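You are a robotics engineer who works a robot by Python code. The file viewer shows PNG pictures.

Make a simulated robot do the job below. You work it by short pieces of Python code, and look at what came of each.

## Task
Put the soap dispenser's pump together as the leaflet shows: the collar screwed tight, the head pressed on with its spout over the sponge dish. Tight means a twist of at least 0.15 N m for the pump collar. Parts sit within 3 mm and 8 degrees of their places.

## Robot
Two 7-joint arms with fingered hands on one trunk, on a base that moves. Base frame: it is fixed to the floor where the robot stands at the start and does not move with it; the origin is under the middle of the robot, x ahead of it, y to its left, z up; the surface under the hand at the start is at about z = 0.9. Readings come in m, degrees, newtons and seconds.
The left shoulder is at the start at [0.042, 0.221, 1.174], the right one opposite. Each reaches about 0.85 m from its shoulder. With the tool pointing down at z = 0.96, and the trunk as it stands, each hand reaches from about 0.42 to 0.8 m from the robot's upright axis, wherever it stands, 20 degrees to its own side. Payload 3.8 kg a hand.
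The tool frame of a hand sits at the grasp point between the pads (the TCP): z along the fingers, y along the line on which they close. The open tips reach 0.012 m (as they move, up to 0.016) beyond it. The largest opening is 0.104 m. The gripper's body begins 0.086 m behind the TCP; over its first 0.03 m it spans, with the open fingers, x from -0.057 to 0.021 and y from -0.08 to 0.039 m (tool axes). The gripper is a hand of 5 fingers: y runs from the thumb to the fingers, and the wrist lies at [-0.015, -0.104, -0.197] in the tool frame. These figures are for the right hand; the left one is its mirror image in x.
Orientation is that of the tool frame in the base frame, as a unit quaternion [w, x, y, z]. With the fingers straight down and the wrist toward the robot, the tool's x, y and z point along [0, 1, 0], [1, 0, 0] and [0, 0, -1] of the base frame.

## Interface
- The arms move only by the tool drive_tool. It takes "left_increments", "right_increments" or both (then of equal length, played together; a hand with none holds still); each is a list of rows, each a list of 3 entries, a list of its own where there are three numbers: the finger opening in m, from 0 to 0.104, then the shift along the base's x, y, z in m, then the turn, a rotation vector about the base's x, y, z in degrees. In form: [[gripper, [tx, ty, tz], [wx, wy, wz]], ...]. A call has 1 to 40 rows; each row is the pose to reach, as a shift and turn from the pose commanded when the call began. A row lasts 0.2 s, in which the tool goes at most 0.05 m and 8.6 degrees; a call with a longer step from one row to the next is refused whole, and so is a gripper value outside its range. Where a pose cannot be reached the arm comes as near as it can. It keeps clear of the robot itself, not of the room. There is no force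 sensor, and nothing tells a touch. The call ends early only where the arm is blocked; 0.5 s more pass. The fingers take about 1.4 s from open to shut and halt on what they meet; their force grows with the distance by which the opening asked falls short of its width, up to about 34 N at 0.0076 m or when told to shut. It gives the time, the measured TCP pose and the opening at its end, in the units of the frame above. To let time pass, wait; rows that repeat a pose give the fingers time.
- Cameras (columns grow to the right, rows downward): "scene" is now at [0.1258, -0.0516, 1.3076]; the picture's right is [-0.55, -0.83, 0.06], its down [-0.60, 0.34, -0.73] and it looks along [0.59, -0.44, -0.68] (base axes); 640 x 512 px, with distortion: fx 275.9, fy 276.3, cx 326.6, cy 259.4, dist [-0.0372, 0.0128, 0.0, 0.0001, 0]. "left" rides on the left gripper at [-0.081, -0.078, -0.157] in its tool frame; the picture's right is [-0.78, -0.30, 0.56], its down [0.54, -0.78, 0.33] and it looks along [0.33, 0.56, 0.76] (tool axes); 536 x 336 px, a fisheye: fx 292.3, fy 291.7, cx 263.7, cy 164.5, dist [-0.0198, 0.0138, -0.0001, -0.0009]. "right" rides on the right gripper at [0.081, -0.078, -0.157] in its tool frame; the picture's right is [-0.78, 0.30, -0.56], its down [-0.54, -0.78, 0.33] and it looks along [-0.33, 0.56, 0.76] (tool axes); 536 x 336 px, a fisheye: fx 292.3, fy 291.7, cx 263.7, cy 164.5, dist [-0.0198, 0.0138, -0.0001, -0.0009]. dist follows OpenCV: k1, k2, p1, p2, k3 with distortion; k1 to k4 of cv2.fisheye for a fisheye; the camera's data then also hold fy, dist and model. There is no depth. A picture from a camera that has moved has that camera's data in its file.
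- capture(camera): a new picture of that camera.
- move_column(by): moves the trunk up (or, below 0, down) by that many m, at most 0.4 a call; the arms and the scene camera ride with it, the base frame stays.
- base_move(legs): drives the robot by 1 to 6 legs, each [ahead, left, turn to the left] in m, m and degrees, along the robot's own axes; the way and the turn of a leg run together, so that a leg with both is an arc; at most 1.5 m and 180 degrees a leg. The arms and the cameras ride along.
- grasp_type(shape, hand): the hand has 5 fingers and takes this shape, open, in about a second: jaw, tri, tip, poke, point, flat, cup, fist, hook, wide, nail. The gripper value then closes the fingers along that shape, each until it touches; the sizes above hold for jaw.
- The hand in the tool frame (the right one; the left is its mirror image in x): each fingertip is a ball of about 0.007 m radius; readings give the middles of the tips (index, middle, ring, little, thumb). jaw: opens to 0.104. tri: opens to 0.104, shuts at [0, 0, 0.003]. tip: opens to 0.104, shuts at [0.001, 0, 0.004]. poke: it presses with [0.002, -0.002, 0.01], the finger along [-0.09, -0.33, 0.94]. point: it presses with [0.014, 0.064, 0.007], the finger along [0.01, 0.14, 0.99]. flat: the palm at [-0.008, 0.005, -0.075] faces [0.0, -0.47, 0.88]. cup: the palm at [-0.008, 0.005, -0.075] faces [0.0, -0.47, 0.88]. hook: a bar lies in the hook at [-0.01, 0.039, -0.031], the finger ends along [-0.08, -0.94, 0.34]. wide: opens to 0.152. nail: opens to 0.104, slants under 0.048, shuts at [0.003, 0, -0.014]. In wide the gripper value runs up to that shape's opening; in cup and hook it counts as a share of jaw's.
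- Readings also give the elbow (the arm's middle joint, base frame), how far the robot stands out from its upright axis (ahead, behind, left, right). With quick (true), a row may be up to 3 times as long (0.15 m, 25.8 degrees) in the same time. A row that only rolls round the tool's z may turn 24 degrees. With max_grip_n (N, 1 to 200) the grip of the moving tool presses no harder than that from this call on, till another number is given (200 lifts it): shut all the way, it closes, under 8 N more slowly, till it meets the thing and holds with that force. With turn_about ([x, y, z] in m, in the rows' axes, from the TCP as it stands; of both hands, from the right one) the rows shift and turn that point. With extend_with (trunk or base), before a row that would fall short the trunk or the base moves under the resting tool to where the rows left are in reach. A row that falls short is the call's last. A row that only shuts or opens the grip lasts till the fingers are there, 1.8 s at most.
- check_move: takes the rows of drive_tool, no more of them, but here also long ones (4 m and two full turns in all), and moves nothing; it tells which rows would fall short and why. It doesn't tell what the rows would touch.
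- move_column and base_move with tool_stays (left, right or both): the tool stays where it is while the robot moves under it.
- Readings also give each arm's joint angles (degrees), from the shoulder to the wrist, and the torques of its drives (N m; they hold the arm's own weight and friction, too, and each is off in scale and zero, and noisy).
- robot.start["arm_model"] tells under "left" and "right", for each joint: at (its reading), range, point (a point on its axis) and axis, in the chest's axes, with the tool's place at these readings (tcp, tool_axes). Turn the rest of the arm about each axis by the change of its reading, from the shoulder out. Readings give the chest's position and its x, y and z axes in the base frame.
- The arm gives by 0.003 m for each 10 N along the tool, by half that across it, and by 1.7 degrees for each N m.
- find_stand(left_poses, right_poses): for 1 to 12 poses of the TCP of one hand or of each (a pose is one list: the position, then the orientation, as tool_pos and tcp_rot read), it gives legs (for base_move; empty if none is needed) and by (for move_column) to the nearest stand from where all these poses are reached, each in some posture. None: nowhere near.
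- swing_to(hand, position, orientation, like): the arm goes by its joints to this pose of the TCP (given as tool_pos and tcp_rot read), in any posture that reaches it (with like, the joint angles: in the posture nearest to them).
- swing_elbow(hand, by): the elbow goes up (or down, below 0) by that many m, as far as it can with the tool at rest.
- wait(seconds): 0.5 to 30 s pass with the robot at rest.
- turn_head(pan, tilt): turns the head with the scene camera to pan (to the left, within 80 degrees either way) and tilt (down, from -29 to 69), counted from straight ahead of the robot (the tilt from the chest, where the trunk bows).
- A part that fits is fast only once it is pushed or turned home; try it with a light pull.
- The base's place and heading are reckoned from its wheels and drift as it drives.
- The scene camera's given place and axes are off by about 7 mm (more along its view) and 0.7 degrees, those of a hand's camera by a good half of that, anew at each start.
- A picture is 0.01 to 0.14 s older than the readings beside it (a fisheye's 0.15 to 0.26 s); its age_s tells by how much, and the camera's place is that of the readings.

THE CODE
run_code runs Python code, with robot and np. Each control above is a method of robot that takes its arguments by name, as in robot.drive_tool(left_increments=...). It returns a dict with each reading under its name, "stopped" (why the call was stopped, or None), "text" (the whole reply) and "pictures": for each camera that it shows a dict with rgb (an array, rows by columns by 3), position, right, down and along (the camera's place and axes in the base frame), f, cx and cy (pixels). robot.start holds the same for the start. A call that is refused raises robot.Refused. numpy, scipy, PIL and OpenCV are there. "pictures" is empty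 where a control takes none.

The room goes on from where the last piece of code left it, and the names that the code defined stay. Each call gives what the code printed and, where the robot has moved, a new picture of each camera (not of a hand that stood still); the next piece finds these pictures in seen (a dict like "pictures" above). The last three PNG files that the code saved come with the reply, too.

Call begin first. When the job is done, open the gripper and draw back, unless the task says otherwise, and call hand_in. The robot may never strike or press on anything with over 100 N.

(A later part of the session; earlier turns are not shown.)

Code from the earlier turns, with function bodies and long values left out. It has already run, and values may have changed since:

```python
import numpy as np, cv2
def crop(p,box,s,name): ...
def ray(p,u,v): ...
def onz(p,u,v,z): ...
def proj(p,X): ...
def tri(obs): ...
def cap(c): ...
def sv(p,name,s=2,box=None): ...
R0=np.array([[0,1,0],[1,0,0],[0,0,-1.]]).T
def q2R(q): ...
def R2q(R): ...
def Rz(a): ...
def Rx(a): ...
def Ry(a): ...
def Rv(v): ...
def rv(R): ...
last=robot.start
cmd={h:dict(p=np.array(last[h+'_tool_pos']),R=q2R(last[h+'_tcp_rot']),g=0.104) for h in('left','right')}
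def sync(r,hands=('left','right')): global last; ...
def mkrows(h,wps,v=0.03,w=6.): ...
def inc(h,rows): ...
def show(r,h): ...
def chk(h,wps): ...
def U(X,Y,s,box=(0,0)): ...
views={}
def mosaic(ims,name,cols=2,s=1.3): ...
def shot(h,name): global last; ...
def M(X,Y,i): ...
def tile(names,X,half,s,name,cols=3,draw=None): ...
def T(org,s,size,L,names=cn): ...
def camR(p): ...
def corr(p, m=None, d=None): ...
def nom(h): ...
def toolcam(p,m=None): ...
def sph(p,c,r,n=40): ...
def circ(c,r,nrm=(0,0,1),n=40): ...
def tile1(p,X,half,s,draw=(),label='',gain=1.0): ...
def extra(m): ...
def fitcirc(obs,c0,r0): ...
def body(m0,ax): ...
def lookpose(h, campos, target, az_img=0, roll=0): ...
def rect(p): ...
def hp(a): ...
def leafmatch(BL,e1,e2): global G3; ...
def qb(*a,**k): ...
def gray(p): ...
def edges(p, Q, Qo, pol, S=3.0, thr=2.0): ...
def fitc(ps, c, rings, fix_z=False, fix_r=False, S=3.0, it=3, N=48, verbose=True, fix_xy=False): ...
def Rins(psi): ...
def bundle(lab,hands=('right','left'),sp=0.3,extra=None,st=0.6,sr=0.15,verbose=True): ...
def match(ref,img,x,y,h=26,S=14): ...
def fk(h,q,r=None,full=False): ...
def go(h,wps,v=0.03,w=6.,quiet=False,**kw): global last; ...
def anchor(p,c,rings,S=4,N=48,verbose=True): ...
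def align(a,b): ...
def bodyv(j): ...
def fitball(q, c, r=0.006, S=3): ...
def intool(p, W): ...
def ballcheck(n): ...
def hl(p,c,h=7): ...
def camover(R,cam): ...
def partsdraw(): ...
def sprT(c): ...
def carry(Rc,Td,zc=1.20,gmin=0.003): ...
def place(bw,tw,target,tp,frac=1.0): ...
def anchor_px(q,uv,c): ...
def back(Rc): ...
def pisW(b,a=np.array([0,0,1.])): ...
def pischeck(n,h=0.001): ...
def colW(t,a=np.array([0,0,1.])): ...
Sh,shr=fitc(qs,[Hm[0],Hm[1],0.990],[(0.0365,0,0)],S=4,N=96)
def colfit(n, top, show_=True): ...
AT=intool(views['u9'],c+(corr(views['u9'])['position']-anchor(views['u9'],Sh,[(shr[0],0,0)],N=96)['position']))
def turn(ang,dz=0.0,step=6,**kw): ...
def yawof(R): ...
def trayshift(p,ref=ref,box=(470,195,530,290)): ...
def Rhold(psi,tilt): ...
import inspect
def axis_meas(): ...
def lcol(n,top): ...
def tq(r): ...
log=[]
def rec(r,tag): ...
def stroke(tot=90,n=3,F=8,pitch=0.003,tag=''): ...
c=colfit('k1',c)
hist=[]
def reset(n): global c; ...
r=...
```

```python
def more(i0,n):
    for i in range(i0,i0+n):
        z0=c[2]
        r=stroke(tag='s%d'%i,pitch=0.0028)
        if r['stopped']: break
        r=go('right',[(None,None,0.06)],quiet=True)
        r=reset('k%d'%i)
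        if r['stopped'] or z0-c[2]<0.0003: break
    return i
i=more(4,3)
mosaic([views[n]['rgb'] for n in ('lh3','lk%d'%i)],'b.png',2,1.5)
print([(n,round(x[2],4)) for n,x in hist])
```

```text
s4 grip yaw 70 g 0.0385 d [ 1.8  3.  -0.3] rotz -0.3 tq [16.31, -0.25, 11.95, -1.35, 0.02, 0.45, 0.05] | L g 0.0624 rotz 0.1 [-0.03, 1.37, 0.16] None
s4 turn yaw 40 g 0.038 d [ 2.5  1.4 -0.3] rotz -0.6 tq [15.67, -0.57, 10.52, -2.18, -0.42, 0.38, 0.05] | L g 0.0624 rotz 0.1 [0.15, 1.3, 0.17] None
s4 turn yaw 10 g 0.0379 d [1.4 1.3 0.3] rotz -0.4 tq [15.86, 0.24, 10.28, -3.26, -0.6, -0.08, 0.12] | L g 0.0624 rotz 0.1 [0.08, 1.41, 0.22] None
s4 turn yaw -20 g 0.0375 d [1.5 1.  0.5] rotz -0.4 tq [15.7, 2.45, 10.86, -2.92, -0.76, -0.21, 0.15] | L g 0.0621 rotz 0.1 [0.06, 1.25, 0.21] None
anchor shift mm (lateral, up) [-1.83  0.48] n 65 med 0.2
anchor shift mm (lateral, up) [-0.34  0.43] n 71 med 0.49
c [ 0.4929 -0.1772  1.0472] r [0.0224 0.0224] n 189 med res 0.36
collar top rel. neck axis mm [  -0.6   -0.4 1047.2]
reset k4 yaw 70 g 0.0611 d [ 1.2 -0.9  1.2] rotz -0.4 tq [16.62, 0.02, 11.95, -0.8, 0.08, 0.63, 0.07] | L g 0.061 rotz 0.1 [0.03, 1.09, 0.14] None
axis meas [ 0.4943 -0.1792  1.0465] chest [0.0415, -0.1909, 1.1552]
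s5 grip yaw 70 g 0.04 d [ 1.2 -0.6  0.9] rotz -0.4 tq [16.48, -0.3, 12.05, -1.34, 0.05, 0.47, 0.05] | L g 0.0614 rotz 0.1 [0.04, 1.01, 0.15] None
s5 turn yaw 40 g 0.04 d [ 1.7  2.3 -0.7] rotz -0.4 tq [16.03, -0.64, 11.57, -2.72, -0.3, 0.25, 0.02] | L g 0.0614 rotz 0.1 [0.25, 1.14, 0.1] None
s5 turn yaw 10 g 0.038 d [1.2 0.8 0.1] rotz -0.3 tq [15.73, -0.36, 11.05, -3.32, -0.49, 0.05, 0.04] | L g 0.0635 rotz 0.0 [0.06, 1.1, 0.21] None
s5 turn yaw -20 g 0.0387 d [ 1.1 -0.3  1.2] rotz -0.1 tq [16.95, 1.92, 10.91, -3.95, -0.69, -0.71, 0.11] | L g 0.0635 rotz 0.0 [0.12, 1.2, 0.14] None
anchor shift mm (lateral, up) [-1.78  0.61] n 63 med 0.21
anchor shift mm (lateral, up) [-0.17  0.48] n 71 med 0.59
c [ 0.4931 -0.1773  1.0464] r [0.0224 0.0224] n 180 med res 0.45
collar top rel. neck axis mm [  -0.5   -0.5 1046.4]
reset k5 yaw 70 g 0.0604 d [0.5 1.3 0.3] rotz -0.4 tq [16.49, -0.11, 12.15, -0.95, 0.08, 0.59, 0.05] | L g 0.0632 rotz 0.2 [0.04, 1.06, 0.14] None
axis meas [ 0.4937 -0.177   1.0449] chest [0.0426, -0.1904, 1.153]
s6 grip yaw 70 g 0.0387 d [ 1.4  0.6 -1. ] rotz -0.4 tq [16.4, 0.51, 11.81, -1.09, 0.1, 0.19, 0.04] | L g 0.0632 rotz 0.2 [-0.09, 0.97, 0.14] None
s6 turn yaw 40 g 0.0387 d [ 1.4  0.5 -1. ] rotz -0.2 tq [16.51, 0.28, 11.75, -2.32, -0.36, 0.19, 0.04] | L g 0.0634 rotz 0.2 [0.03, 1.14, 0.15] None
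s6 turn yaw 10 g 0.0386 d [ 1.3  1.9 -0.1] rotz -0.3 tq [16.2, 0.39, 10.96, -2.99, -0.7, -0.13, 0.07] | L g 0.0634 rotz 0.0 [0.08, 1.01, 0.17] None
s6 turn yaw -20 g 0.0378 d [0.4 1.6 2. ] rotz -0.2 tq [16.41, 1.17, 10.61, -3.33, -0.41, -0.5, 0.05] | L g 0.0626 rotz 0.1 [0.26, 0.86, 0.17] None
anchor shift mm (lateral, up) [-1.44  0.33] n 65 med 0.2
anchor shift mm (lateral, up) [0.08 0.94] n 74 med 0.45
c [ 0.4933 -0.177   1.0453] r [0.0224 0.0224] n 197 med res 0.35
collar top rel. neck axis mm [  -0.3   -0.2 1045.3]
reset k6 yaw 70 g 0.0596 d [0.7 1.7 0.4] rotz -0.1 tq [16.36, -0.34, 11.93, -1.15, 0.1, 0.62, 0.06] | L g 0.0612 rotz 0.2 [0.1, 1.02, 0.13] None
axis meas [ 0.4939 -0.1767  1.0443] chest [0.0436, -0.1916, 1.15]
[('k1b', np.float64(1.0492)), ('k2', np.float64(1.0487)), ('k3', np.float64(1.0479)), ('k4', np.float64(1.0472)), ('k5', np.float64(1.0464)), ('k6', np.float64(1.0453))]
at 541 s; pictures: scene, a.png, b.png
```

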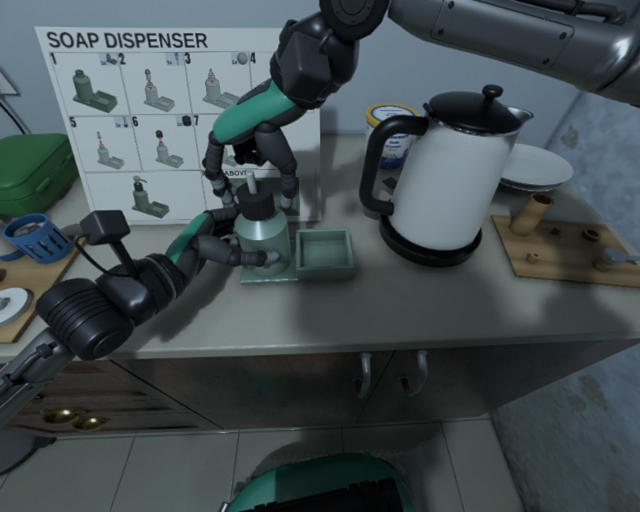

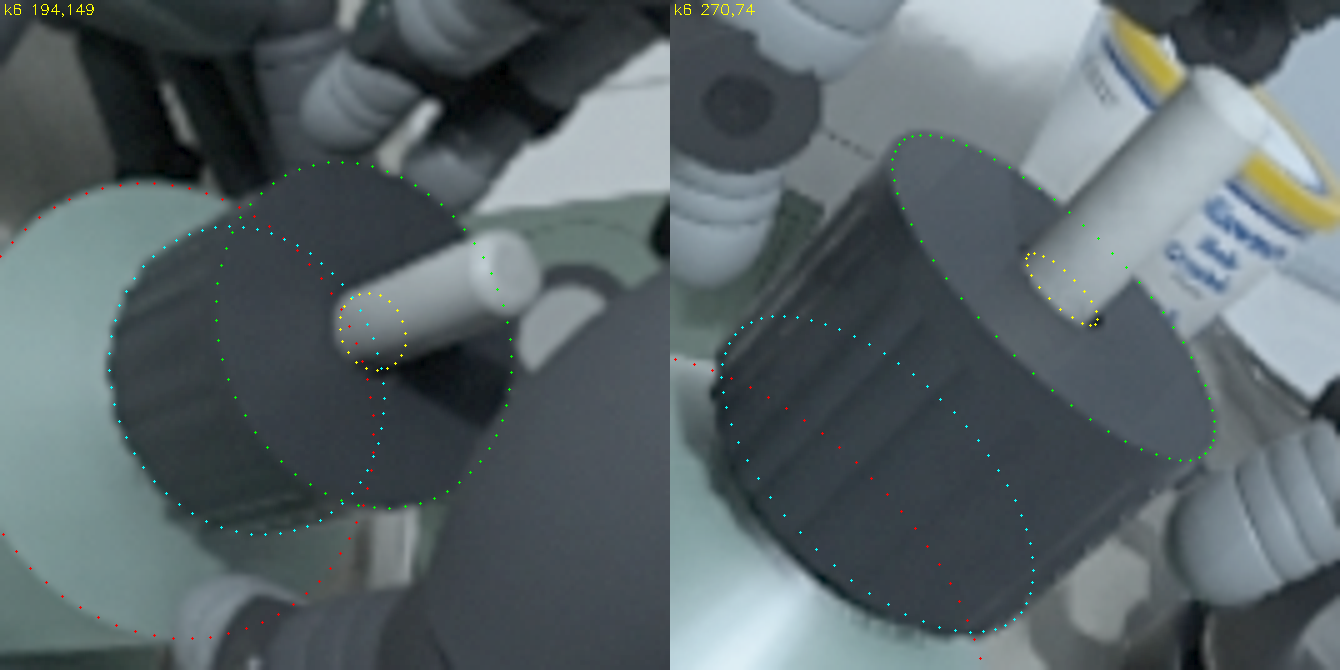

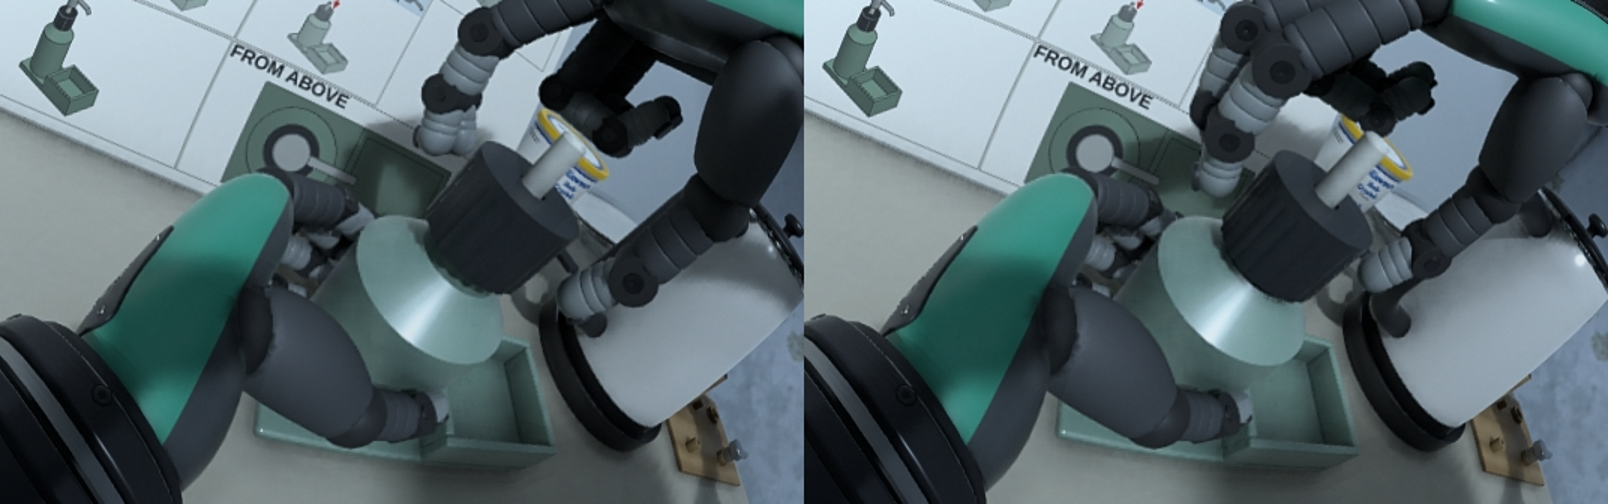

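```python
i=more(7,3)
mosaic([views[n]['rgb'] for n in ('lh3','lk%d'%i)],'b.png',2,1.5)
print([(n,round(float(x[2]),4)) for n,x in hist])
```

```text
s7 grip yaw 70 g 0.0403 d [0.8 2.1 0.2] rotz -0.1 tq [16.17, -0.49, 11.98, -1.34, 0.07, 0.5, 0.03] | L g 0.0612 rotz 0.2 [-0.03, 0.9, 0.14] None
s7 turn yaw 40 g 0.0397 d [0.8 2.  0.4] rotz -0.3 tq [16.27, 1.14, 12.67, -2.31, -0.32, 0.31, -0.02] | L g 0.0612 rotz 0.2 [0.1, 1.04, 0.16] None
s7 turn yaw 10 g 0.0398 d [ 0.4  1.  -0.2] rotz -0.2 tq [15.8, 1.92, 9.98, -3.3, -0.54, -0.36, 0.0] | L g 0.0612 rotz 0.2 [0.01, 0.78, 0.09] None
s7 turn yaw -20 g 0.0398 d [0.1 1.9 0.1] rotz -0.2 tq [16.07, 2.31, 9.73, -3.59, -0.59, -0.62, 0.07] | L g 0.0611 rotz 0.2 [0.04, 0.86, 0.1] None
anchor shift mm (lateral, up) [-1.79  0.68] n 66 med 0.15
anchor shift mm (lateral, up) [0.15 0.79] n 72 med 0.4
c [ 0.493  -0.177   1.0446] r [0.0224 0.0224] n 183 med res 0.35
collar top rel. neck axis mm [  -0.6   -0.2 1044.6]
reset k7 yaw 70 g 0.0593 d [-1.7  1.2  0.3] rotz -0.3 tq [16.39, -0.29, 11.96, -1.24, 0.08, 0.63, 0.07] | L g 0.061 rotz 0.3 [-0.01, 0.99, 0.11] None
axis meas [ 0.4915 -0.1772  1.0435] chest [0.0435, -0.1914, 1.1507]
s8 grip yaw 70 g 0.0389 d [0.3 1.3 0.6] rotz -0.3 tq [16.57, -0.35, 11.39, -1.18, 0.12, 0.12, 0.08] | L g 0.061 rotz 0.1 [-0.08, 1.0, 0.12] None
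s8 turn yaw 40 g 0.0388 d [0.8 1.9 0.5] rotz -0.3 tq [14.7, -0.96, 10.85, -1.69, -0.3, 0.35, 0.06] | L g 0.0616 rotz 0.1 [0.03, 1.05, 0.08] None
s8 turn yaw 10 g 0.0398 d [ 1.3  1.6 -0.3] rotz -0.4 tq [16.25, 2.63, 10.63, -3.42, -0.75, -0.51, -0.04] | L g 0.0621 rotz 0.1 [0.22, 1.01, 0.11] None
s8 turn yaw -20 g 0.0397 d [-0.5  1.5  0.4] rotz -0.5 tq [16.18, 2.97, 10.38, -4.1, -0.66, -1.0, 0.05] | L g 0.0624 rotz 0.0 [-0.06, 0.93, 0.22] None
anchor shift mm (lateral, up) [-2.58  0.88] n 62 med 0.29
anchor shift mm (lateral, up) [-0.01  0.9 ] n 70 med 0.38
c [ 0.4933 -0.1771  1.0439] r [0.0224 0.0224] n 197 med res 0.43
collar top rel. neck axis mm [  -0.2   -0.3 1043.9]
reset k8 yaw 70 g 0.0608 d [-0.4  0.5  0.5] rotz -0.3 tq [16.52, -0.49, 11.95, -1.28, 0.09, 0.64, 0.05] | L g 0.0619 rotz 0.1 [0.0, 0.93, 0.13] None
axis meas [ 0.4927 -0.1778  1.043 ] chest [0.0416, -0.1915, 1.1541]
s9 grip yaw 70 g 0.0386 d [1.  1.7 0.9] rotz -0.3 tq [16.01, 0.26, 11.62, -1.19, 0.16, 0.15, 0.01] | L g 0.0619 rotz 0.1 [-0.15, 0.8, 0.08] None
s9 turn yaw 40 g 0.0381 d [1.3 1.6 0.7] rotz -0.2 tq [15.64, 0.1, 10.48, -2.09, -0.29, 0.1, 0.01] | L g 0.0619 rotz 0.1 [0.03, 0.9, 0.15] None
s9 turn yaw 10 g 0.0374 d [1.4 1.4 0.8] rotz -0.3 tq [15.42, 0.98, 9.74, -4.01, -0.62, -0.39, 0.03] | L g 0.0618 rotz 0.1 [-0.16, 1.16, 0.15] None
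s9 turn yaw -20 g 0.036 d [ 1.1 -0.2  0.9] rotz -0.0 tq [14.08, 1.9, 8.62, -2.78, -0.41, -0.25, 0.12] | L g 0.0618 rotz 0.1 [-0.01, 1.07, 0.11] None
anchor shift mm (lateral, up) [-1.77  0.53] n 67 med 0.1
anchor shift mm (lateral, up) [-0.02  0.04] n 72 med 0.41
c [ 0.493  -0.1771  1.0431] r [0.0224 0.0224] n 182 med res 0.36
collar top rel. neck axis mm [  -0.5   -0.2 1043.1]
reset k9 yaw 70 g 0.0614 d [ 1.1  0.2 -0.7] rotz 0.1 tq [16.43, -0.66, 12.02, -1.34, 0.11, 0.62, 0.05] | L g 0.0629 rotz 0.1 [0.12, 1.13, 0.06] None
axis meas [ 0.4942 -0.1781  1.0411] chest [0.0431, -0.1909, 1.1532]
[('k1b', 1.0492), ('k2', 1.0487), ('k3', 1.0479), ('k4', 1.0472), ('k5', 1.0464), ('k6', 1.0453), ('k7', 1.0446), ('k8', 1.0439), ('k9', 1.0431)]
at 575 s; pictures: scene, a.png, b.png
```

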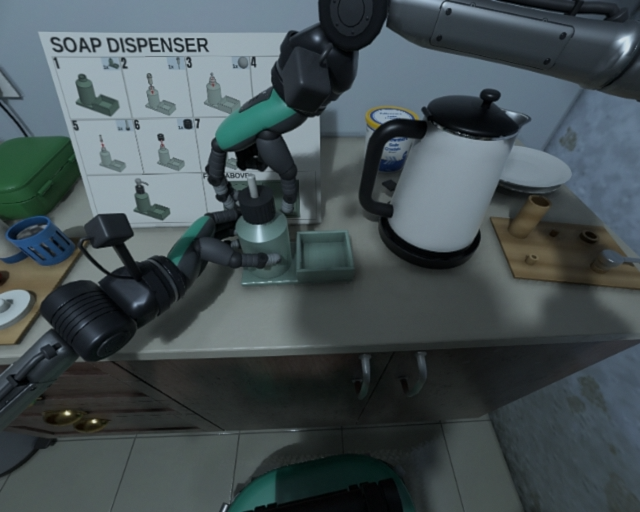

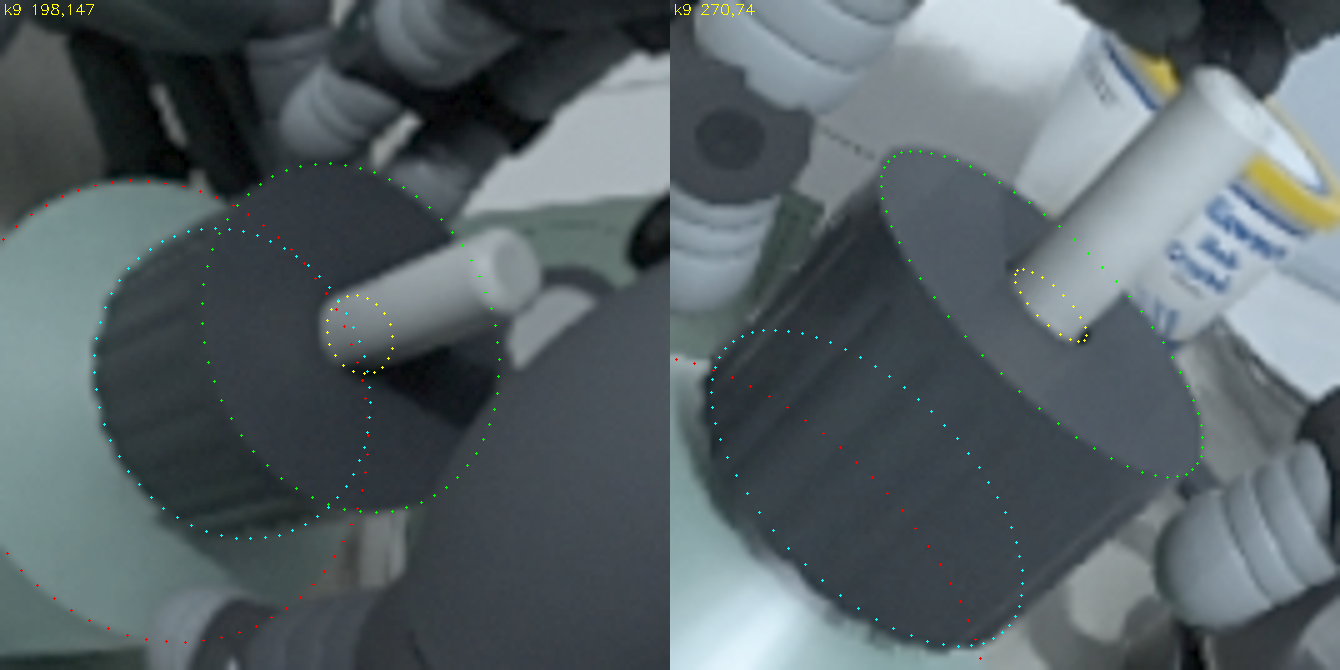

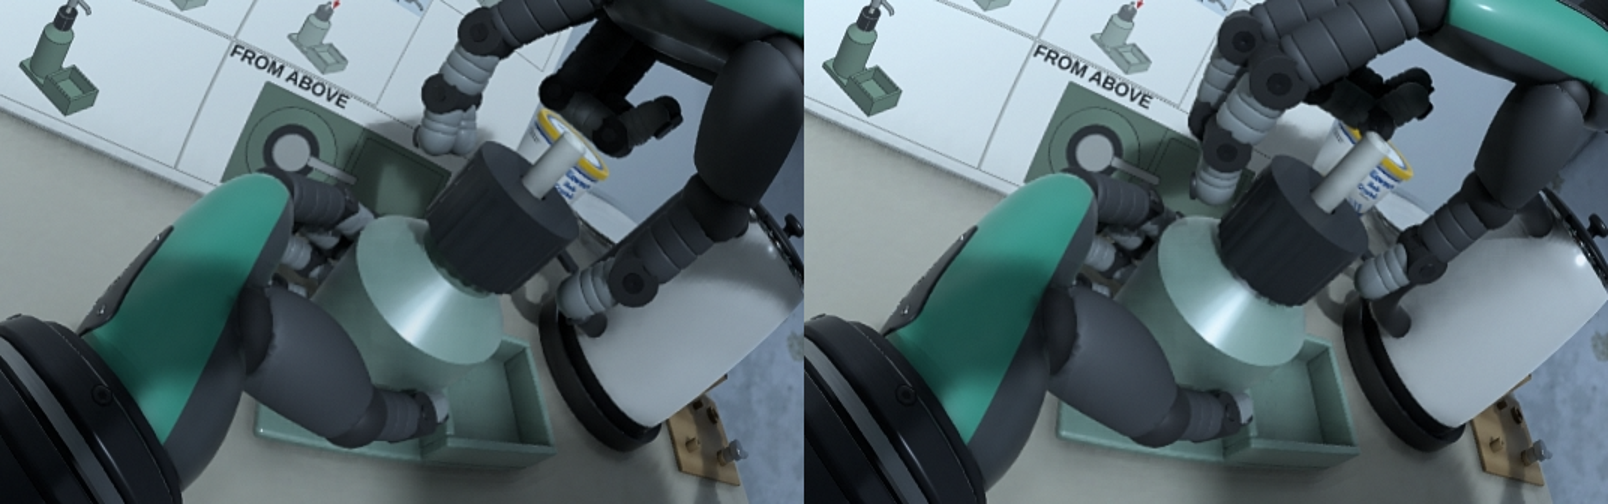

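```python
def gray(p): return cv2.cvtColor(p['rgb'],cv2.COLOR_RGB2GRAY).astype(np.float32)
def track(ref,p,box,m=30):
    x0,y0,x1,y1=box; A=gray(ref); B=gray(p); B=cv2.copyMakeBorder(B,m,m,m,m,cv2.BORDER_REPLICATE)
    res=cv2.matchTemplate(B[y0:y1+2*m,x0:x1+2*m],A[y0:y1,x0:x1],cv2.TM_CCOEFF_NORMED)
    _,mx,_,(u,v)=cv2.minMaxLoc(res); du=dv=0
    if 0<u<2*m: du=0.5*(res[v,u-1]-res[v,u+1])/(res[v,u-1]-2*mx+res[v,u+1])
    if 0<v<2*m: dv=0.5*(res[v-1,u]-res[v+1,u])/(res[v-1,u]-2*mx+res[v+1,u])
    return np.round([u+du-m,v+dv-m,mx],2)
BOX=(335,282,376,318)
print([ (n,track(views['lh3'],views[n],BOX)) for n in ('lk3','lk6','lk9')])
def fine(tag,F=8,tot=90,step=15,lim=4):
    r=go('right',[(None,None,0.03)],max_grip_n=F,quiet=True); rec(r,tag+' grip')
    ref=shot('left',tag+'_0')
    for k in range(int(tot/step)):
        r=turn(-step,dz=-0.003*step/360,quiet=True,step=5); rec(r,tag)
        p=shot('left',tag+'_%d'%(k+1)); t=track(ref,p,BOX); print('    tray px',t)
        if r['stopped'] or np.hypot(t[0],t[1])>lim: return False
    return True
for i in (10,11):
    z0=c[2]
    ok=fine('f%d'%i)
    if not ok: break
    r=go('right',[(None,None,0.06)],quiet=True); r=reset('k%d'%i)
    if z0-c[2]<0.0004: break
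```

```text
[('lk3', array([0.25, 0.71, 0.98])), ('lk6', array([-0.55,  0.29,  0.97])), ('lk9', array([-0.35,  0.18,  0.98]))]
f10 grip yaw 70 g 0.0398 d [-0.2  0.5 -0.9] rotz 0.1 tq [16.46, 0.72, 11.89, -1.56, 0.13, 0.13, -0.02] | L g 0.0635 rotz 0.1 [-0.05, 0.98, 0.09] None
f10 yaw 55 g 0.0386 d [-0.   0.9 -0.6] rotz -0.2 tq [16.8, 1.22, 11.32, -2.68, -0.35, 0.08, -0.03] | L g 0.0635 rotz -0.0 [-0.07, 0.82, 0.12] None
    tray px [-0.02 -0.07  0.99]
f10 yaw 40 g 0.0381 d [ 0.4  1.1 -0.3] rotz -0.3 tq [16.9, 0.61, 11.94, -3.71, -0.56, 0.31, 0.05] | L g 0.0634 rotz 0.1 [0.09, 1.06, 0.13] None
    tray px [ 0.19 -0.11  0.99]
f10 yaw 25 g 0.0378 d [ 0.5  0.9 -0.2] rotz -0.3 tq [17.01, 0.83, 12.01, -4.57, -0.84, 0.17, 0.06] | L g 0.0634 rotz 0.0 [0.12, 1.06, 0.07] None
    tray px [-0.31  0.    0.99]
f10 yaw 10 g 0.0378 d [ 0.3  0.2 -0.3] rotz -0.2 tq [16.21, 1.46, 10.9, -4.53, -0.68, -0.49, -0.03] | L g 0.0637 rotz -0.1 [0.26, 0.66, 0.04] None
    tray px [-0.29 -0.13  0.98]
f10 yaw -5 g 0.0374 d [ 0.3 -0.1  0.1] rotz -0.2 tq [16.07, 1.57, 11.18, -4.7, -0.86, -0.33, 0.15] | L g 0.0637 rotz 0.1 [0.09, 0.84, 0.11] None
    tray px [ 0.26 -0.18  0.99]
f10 yaw -20 g 0.0365 d [1.1 0.4 0.9] rotz 0.1 tq [15.81, 2.25, 10.07, -4.72, -0.64, -0.59, 0.32] | L g 0.0629 rotz -0.1 [0.1, 0.96, 0.09] None
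    tray px [-0.18  0.07  0.98]
anchor shift mm (lateral, up) [-1.79  0.19] n 72 med 0.21
anchor shift mm (lateral, up) [0.44 1.54] n 78 med 0.47
c [ 0.4931 -0.1769  1.0427] r [0.0224 0.0224] n 209 med res 0.47
collar top rel. neck axis mm [  -0.5   -0.  1042.7]
reset k10 yaw 70 g 0.0604 d [ 1.   1.5 -0.4] rotz -0.4 tq [16.54, -0.21, 12.02, -1.41, 0.11, 0.63, 0.07] | L g 0.0625 rotz 0.1 [0.12, 1.1, 0.17] None
axis meas [ 0.4942 -0.1768  1.0407] chest [0.0432, -0.1916, 1.1536]
f11 grip yaw 70 g 0.0387 d [1.4 2.2 0.7] rotz -0.3 tq [16.33, -0.61, 11.94, -1.63, 0.11, 0.44, 0.08] | L g 0.0625 rotz 0.1 [0.09, 1.0, 0.14] None
f11 yaw 55 g 0.0379 d [1.5 1.9 0.7] rotz -0.2 tq [16.19, -0.46, 12.8, -1.33, 0.14, 0.74, 0.26] | L g 0.0625 rotz 0.1 [0.01, 1.05, 0.15] None
    tray px [-0.12  0.05  0.99]
f11 yaw 40 g 0.0385 d [ 2.6 -1.1  0.1] rotz -0.1 tq [15.26, -2.71, 11.84, 0.2, 0.41, 0.97, 0.53] | L g 0.0625 rotz -0.1 [0.01, 0.83, 0.13] None
    tray px [-0.24  1.87  0.98]
f11 yaw 25 g 0.0387 d [ 1.3 -0.2 -0.4] rotz 0.2 tq [15.83, -2.43, 12.75, -2.2, -0.16, 1.01, 0.53] | L g 0.064 rotz -0.2 [0.19, 0.91, 0.17] None
    tray px [0.12 1.69 0.98]
f11 yaw 10 g 0.0382 d [ 0.3 -1.4  0.7] rotz 0.1 tq [15.73, -3.71, 13.3, -1.12, -0.17, 1.15, 0.7] | L g 0.064 rotz -0.3 [0.05, 0.95, 0.21] None
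    tray px [0.25 1.33 0.97]
f11 yaw -5 g 0.039 d [1.  0.9 0. ] rotz 0.1 tq [16.11, -1.11, 12.06, -3.94, -0.55, 0.59, 0.59] | L g 0.0636 rotz -0.2 [0.03, 1.24, 0.26] None
    tray px [-0.19  1.84  0.98]
f11 yaw -20 g 0.0375 d [ 0.4 -1.1  1.5] rotz 0.0 tq [16.06, -0.97, 12.2, -5.02, -0.96, 0.95, 0.73] | L g 0.0623 rotz -0.2 [0.38, 1.2, 0.13] None
    tray px [ 2.32 -0.04  0.98]
anchor shift mm (lateral, up) [-2.63  1.71] n 66 med 0.19
anchor shift mm (lateral, up) [-0.83  0.31] n 76 med 0.57
c [ 0.4927 -0.1772  1.043 ] r [0.0224 0.0224] n 196 med res 0.43
collar top rel. neck axis mm [  -0.8   -0.3 1043. ]
reset k11 yaw 70 g 0.0591 d [ 1.4  0.9 -0.4] rotz -0.3 tq [16.41, -0.36, 12.08, -1.23, 0.08, 0.65, 0.06] | L g 0.0635 rotz -0.1 [0.16, 1.06, 0.17] None
axis meas [ 0.4945 -0.1774  1.0399] chest [0.0416, -0.1918, 1.155]
at 609 s; pictures: scene, a.png
```

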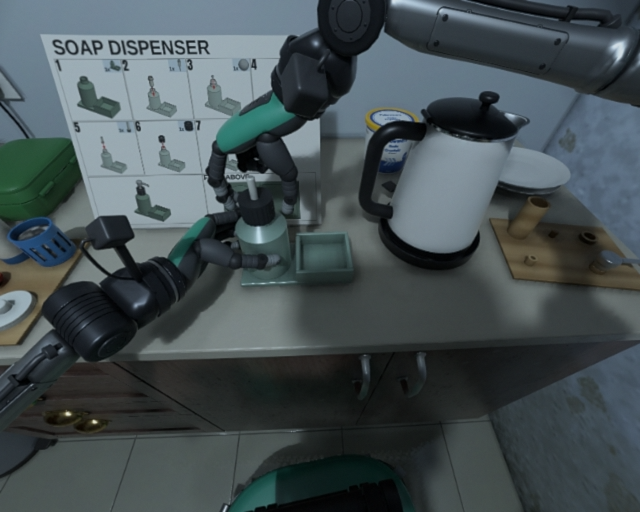

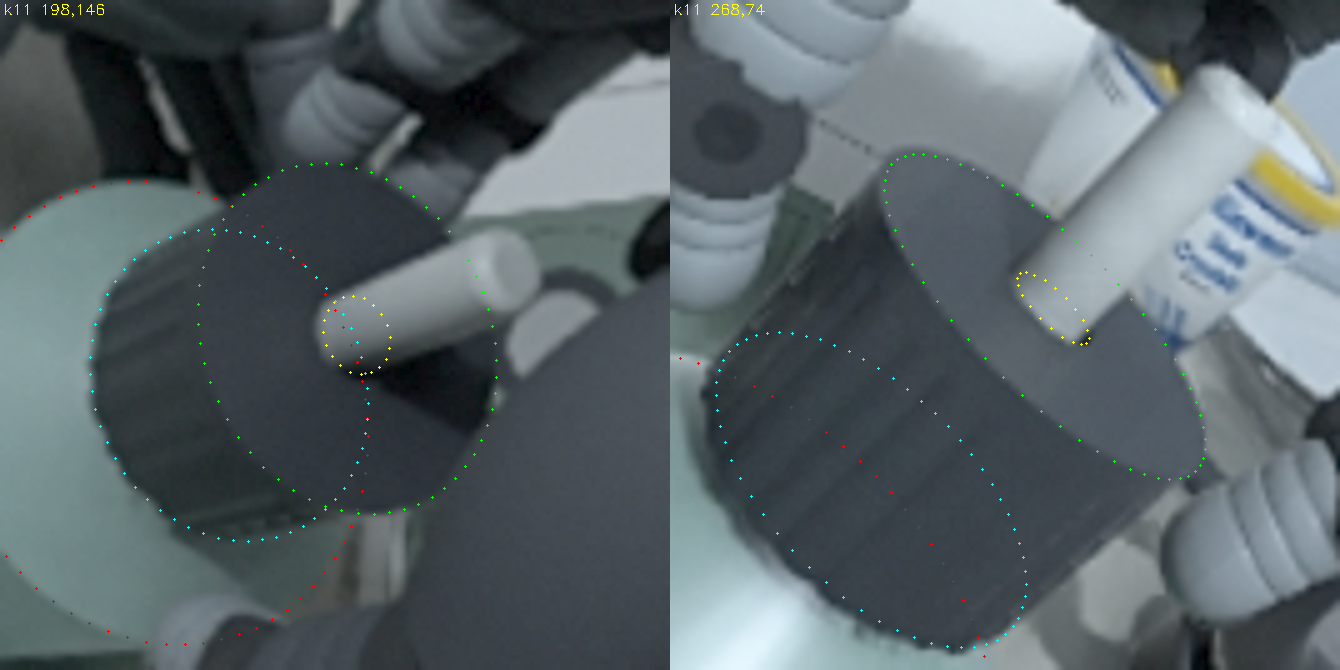

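```python
AM=robot.start['arm_model']['right']
def jac(r,X):
    from scipy.spatial.transform import Rotation as Ro
    q=np.radians(np.array(r['right_joint angles'])-np.array(AM['at']))
    Rc=np.array(r['chest axes']).T; pc=np.array(r['chest position'])
    R=np.eye(3); t=np.zeros(3); J=[]
    for i in range(7):
        a=R@np.array(AM['axis'][i]); a/=np.linalg.norm(a); p=R@np.array(AM['point'][i])+t
        aw=Rc@a; pw=Rc@p+pc
        J.append(np.r_[np.cross(aw,X-pw),aw])
        Ri=Ro.from_rotvec(a*q[i]).as_matrix(); R=Ri@R; t=Ri@(t-p)+p
    tcp=Rc@(R@np.array(AM['tcp'])+t)+pc
    return np.array(J),tcp
def yaw_r(r): return yawof(q2R(r['right_tcp_rot']))
X=np.array([Sh[0],Sh[1],1.03])
Wt=1/np.array([.5,.5,.4,.3,.08,.08,.025])
for Y in (40,10,-20):
    L=[(t,r) for t,r in log if abs(yaw_r(r)-Y)<3 and 'open' not in t]
    base=np.mean([r['right_joint torques'] for t,r in L if t[0]=='s'],0)
    for t,r in L:
        J,tcp=jac(r,X); d=np.array(r['right_joint torques'])-base
        w=np.linalg.lstsq(J*Wt[:,None],d*Wt,rcond=None)[0]
        w2=np.linalg.lstsq(J[:,[0,1,2,5]]*Wt[:,None],d*Wt,rcond=None)[0]
        print(Y,t,np.round(w,2),' F+Mz only',np.round(w2,2))
mosaic([tile1(views['f11_%d'%k],(325,150),62,4,label='f11_%d'%k,gain=1.8) for k in range(6)],'a.png',3,1)
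```

```text
40 s1 turn [-0.69  2.42  1.52 -0.54  0.03 -0.19]  F+Mz only [-0.86  0.12  1.11 -0.01]
40 s2 turn [-1.    1.81  0.22 -0.18 -0.15 -0.08]  F+Mz only [-0.44  0.97  0.26  0.06]
40 s3 turn [-3.52 -5.48 -3.05  1.28 -0.84  0.11]  F+Mz only [-0.21 -0.06 -1.41 -0.01]
40 s4 turn [ 1.53  1.85 -1.56 -0.17  0.05 -0.06]  F+Mz only [ 1.34  1.1  -1.72 -0.02]
40 s5 turn [ 3.12  2.76  1.63 -0.74  0.75  0.04]  F+Mz only [ 0.18 -0.35  0.45 -0.  ]
40 s6 turn [ 0.29 -0.86  1.81 -0.07  0.14 -0.  ]  F+Mz only [-0.26 -1.14  1.63 -0.04]
40 s7 turn [-0.64 -3.99  2.83  0.57  0.06  0.3 ]  F+Mz only [-0.79 -1.45  3.08  0.05]
40 s8 turn [ 0.34  2.18 -2.15 -0.2  -0.11 -0.14]  F+Mz only [ 0.73  1.28 -2.16 -0.01]
40 s9 turn [ 0.47 -0.75 -1.16  0.05  0.05  0.03]  F+Mz only [ 0.28 -0.5  -1.17 -0.02]
40 f10 [ 4.67  0.45  3.03 -0.32  0.87  0.19]  F+Mz only [ 1.29 -0.84  2.05 -0.07]
40 f11 [-5.19  5.28 -1.13 -0.12 -0.59 -0.68]  F+Mz only [-2.93  4.64 -0.72 -0.36]
10 s1 turn [-2.35 -0.27  2.38  0.33 -0.22  0.09]  F+Mz only [-1.59  1.26  2.8  -0.05]
10 s2 turn [-2.24  4.36  0.48 -0.59 -0.26 -0.36]  F+Mz only [-1.54  1.57  0.92 -0.  ]
10 s3 turn [-1.84 -7.26 -2.05  1.07 -0.47  0.49]  F+Mz only [-0.07 -2.28 -1.17  0.01]
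10 s4 turn [ 1.16  2.82 -0.74 -0.41  0.11 -0.24]  F+Mz only [ 0.69  0.91 -0.95 -0.05]
10 s5 turn [ 1.71  4.9   0.77 -0.82  0.49 -0.28]  F+Mz only [-0.11  1.08 -0.09  0.06]
10 s6 turn [-0.2   1.69  0.48 -0.28 -0.13 -0.17]  F+Mz only [0.15 0.34 0.72 0.  ]
10 s7 turn [ 0.42 -3.04 -0.87  0.49  0.03  0.28]  F+Mz only [ 0.46 -0.74 -0.94  0.02]
10 s8 turn [-0.19 -5.23  0.78  0.73 -0.12  0.4 ]  F+Mz only [ 0.43 -1.75  0.93  0.04]
10 s9 turn [ 3.52  1.77 -1.11 -0.48  0.54 -0.17]  F+Mz only [ 1.58 -0.45 -2.01 -0.02]
10 f10 [ 3.98  1.3   2.32 -0.61  0.93 -0.12]  F+Mz only [ 0.71 -1.51  0.78  0.03]
10 f11 [-4.82 12.85  0.97 -1.12 -0.57 -1.16]  F+Mz only [-3.27  7.38  2.03 -0.45]
-20 s1 turn [-0.66  4.71  2.43 -0.52  0.11 -0.24]  F+Mz only [-1.21  2.24  2.38  0.05]
-20 s2 turn [-0.19  5.26  0.61 -0.57 -0.08 -0.38]  F+Mz only [-0.16  2.68  0.97 -0.09]
-20 s3 turn [ 0.83  1.45  0.43 -0.25  0.1  -0.09]  F+Mz only [0.43 0.24 0.31 0.05]
-20 s4 turn [-1.57 -4.48 -0.78  1.03 -0.53  0.62]  F+Mz only [ 0.54  0.6  -0.09  0.01]
-20 s5 turn [ 0.75  0.15  2.35 -0.27  0.33 -0.21]  F+Mz only [-0.43 -1.26  1.78 -0.03]
-20 s6 turn [-0.43  1.02  0.88 -0.31  0.22 -0.16]  F+Mz only [-1.28 -0.54  0.58  0.03]
-20 s7 turn [ 0.57 -2.27 -0.9   0.2   0.04  0.12]  F+Mz only [ 0.53 -1.33 -1.08  0.02]
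-20 s8 turn [ 1.16 -2.99  1.34  0.08  0.34 -0.  ]  F+Mz only [ 0.11 -2.76  0.64 -0.01]
-20 s9 turn [-0.06 -3.02 -5.88  0.61 -0.43  0.36]  F+Mz only [ 1.61  0.04 -5.33 -0.01]
-20 f10 [ 3.59  1.17 -0.01 -0.29  0.67 -0.49]  F+Mz only [ 1.28 -0.53 -1.18 -0.26]
-20 f11 [ 5.53 13.2   0.71 -1.21  0.82 -1.18]  F+Mz only [ 2.25  7.09 -0.29 -0.44]
at 609 s; pictures: a.png
```

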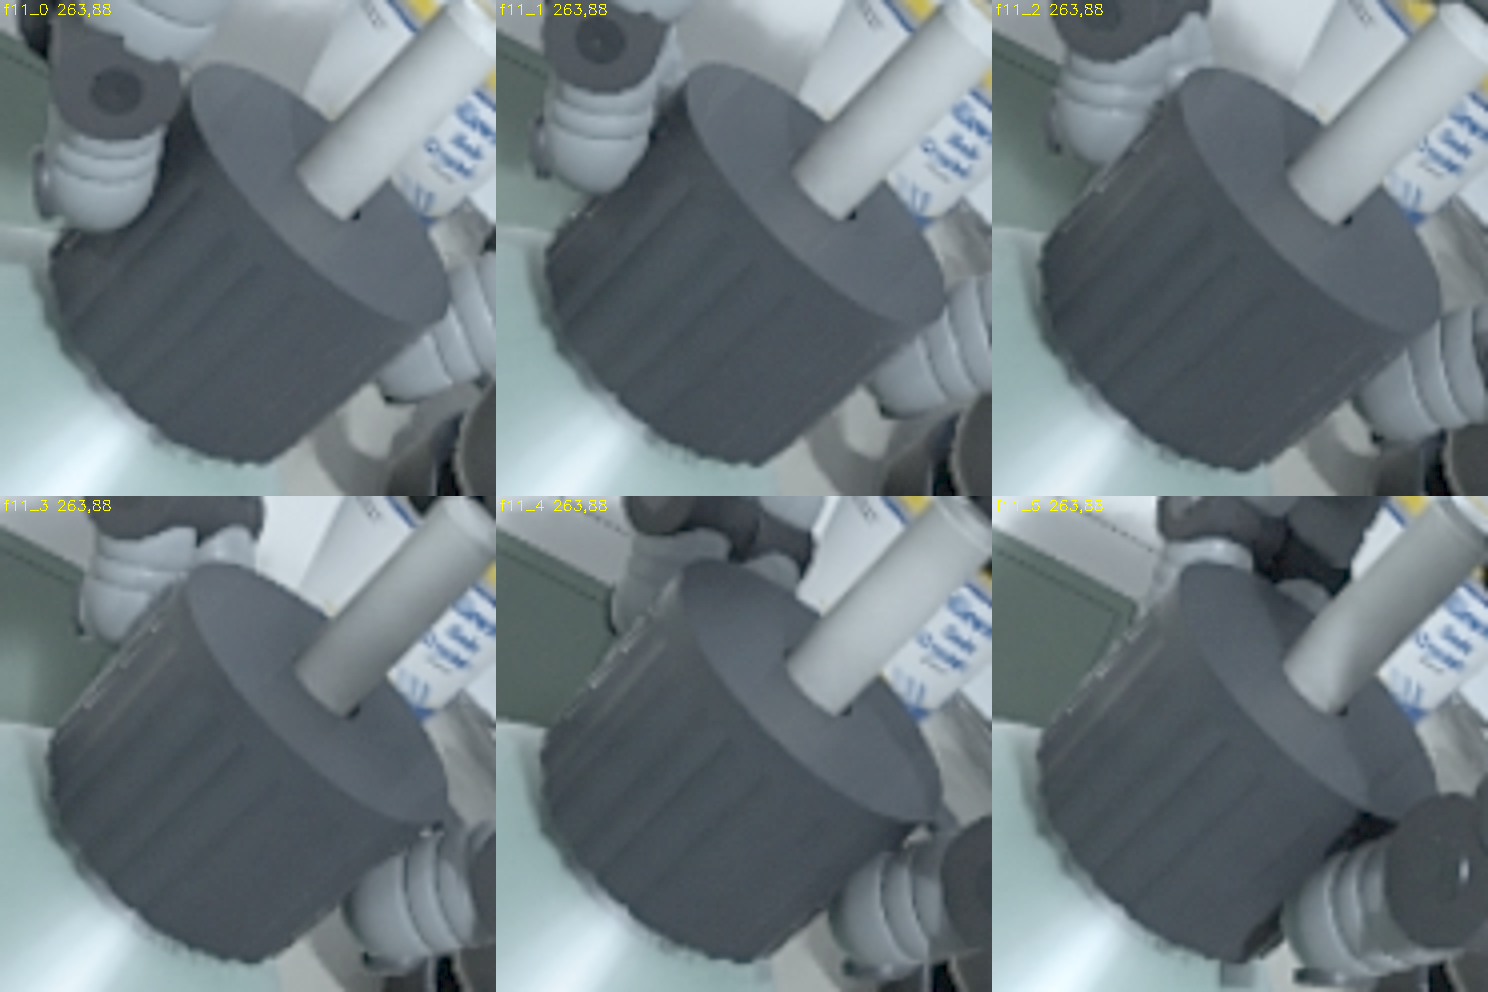

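```python
r=go('left',[(None,None,0.104)])
p0=cmd['right']['p'].copy()
r=go('right',[(p0+[0,0,0.02],None,0.075),(p0+[0,0,0.075],None,None)],v=0.02)
r=go('right',[([0.495,-0.215,1.12],Rz(50)@R0,None)],v=0.02)
p=shot('right','d0'); pl=shot('left','ld0')
sv(p,'a.png',3); sv(pl,'b.png',3)
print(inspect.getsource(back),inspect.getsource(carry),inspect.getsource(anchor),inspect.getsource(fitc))
```

```text
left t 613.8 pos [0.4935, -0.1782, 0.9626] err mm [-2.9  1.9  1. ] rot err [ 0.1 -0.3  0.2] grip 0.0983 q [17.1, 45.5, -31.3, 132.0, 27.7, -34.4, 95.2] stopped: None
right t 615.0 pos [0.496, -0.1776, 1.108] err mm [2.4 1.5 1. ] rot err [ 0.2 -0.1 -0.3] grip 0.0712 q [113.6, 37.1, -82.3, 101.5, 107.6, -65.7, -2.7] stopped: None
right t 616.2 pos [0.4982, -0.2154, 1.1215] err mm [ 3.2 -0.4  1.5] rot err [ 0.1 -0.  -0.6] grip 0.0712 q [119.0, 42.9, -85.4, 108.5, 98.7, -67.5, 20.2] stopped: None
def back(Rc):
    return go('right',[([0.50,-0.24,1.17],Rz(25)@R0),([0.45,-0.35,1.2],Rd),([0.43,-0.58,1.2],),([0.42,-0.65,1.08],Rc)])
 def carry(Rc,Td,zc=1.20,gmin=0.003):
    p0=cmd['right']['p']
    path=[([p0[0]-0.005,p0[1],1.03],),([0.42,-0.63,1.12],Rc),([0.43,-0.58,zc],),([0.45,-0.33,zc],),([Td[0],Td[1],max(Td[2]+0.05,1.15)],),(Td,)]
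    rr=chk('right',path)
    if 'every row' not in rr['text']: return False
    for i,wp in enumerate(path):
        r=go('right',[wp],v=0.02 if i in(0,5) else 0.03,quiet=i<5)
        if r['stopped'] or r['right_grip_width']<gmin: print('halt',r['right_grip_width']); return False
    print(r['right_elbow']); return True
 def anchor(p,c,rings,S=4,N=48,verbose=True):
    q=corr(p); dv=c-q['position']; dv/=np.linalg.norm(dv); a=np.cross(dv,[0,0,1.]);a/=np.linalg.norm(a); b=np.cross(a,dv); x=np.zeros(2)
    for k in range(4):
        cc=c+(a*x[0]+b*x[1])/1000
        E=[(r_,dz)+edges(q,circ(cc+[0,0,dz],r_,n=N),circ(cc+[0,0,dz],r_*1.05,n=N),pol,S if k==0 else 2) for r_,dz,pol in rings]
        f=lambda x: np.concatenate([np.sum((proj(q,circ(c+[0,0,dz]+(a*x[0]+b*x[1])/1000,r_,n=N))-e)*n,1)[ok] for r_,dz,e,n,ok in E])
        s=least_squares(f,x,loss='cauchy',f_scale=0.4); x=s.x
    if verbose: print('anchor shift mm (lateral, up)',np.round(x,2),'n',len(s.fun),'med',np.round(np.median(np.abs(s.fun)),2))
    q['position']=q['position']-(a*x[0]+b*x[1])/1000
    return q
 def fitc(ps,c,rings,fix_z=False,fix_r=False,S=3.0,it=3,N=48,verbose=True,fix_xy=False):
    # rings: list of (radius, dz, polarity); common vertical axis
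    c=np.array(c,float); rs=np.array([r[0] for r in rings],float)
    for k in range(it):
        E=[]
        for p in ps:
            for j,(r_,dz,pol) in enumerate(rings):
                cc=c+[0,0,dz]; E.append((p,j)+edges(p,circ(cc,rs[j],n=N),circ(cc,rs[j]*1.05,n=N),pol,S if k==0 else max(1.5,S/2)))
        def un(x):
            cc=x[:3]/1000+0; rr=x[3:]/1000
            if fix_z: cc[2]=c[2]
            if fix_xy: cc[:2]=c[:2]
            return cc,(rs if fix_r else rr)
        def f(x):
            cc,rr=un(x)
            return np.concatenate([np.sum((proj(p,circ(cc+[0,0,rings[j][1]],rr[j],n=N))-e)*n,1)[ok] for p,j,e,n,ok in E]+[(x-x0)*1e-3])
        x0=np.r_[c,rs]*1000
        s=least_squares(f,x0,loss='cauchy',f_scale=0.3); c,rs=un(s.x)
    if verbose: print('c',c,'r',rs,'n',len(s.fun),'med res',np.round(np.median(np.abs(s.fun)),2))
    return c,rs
at 617 s; pictures: scene, right, left, a.png, b.png
```

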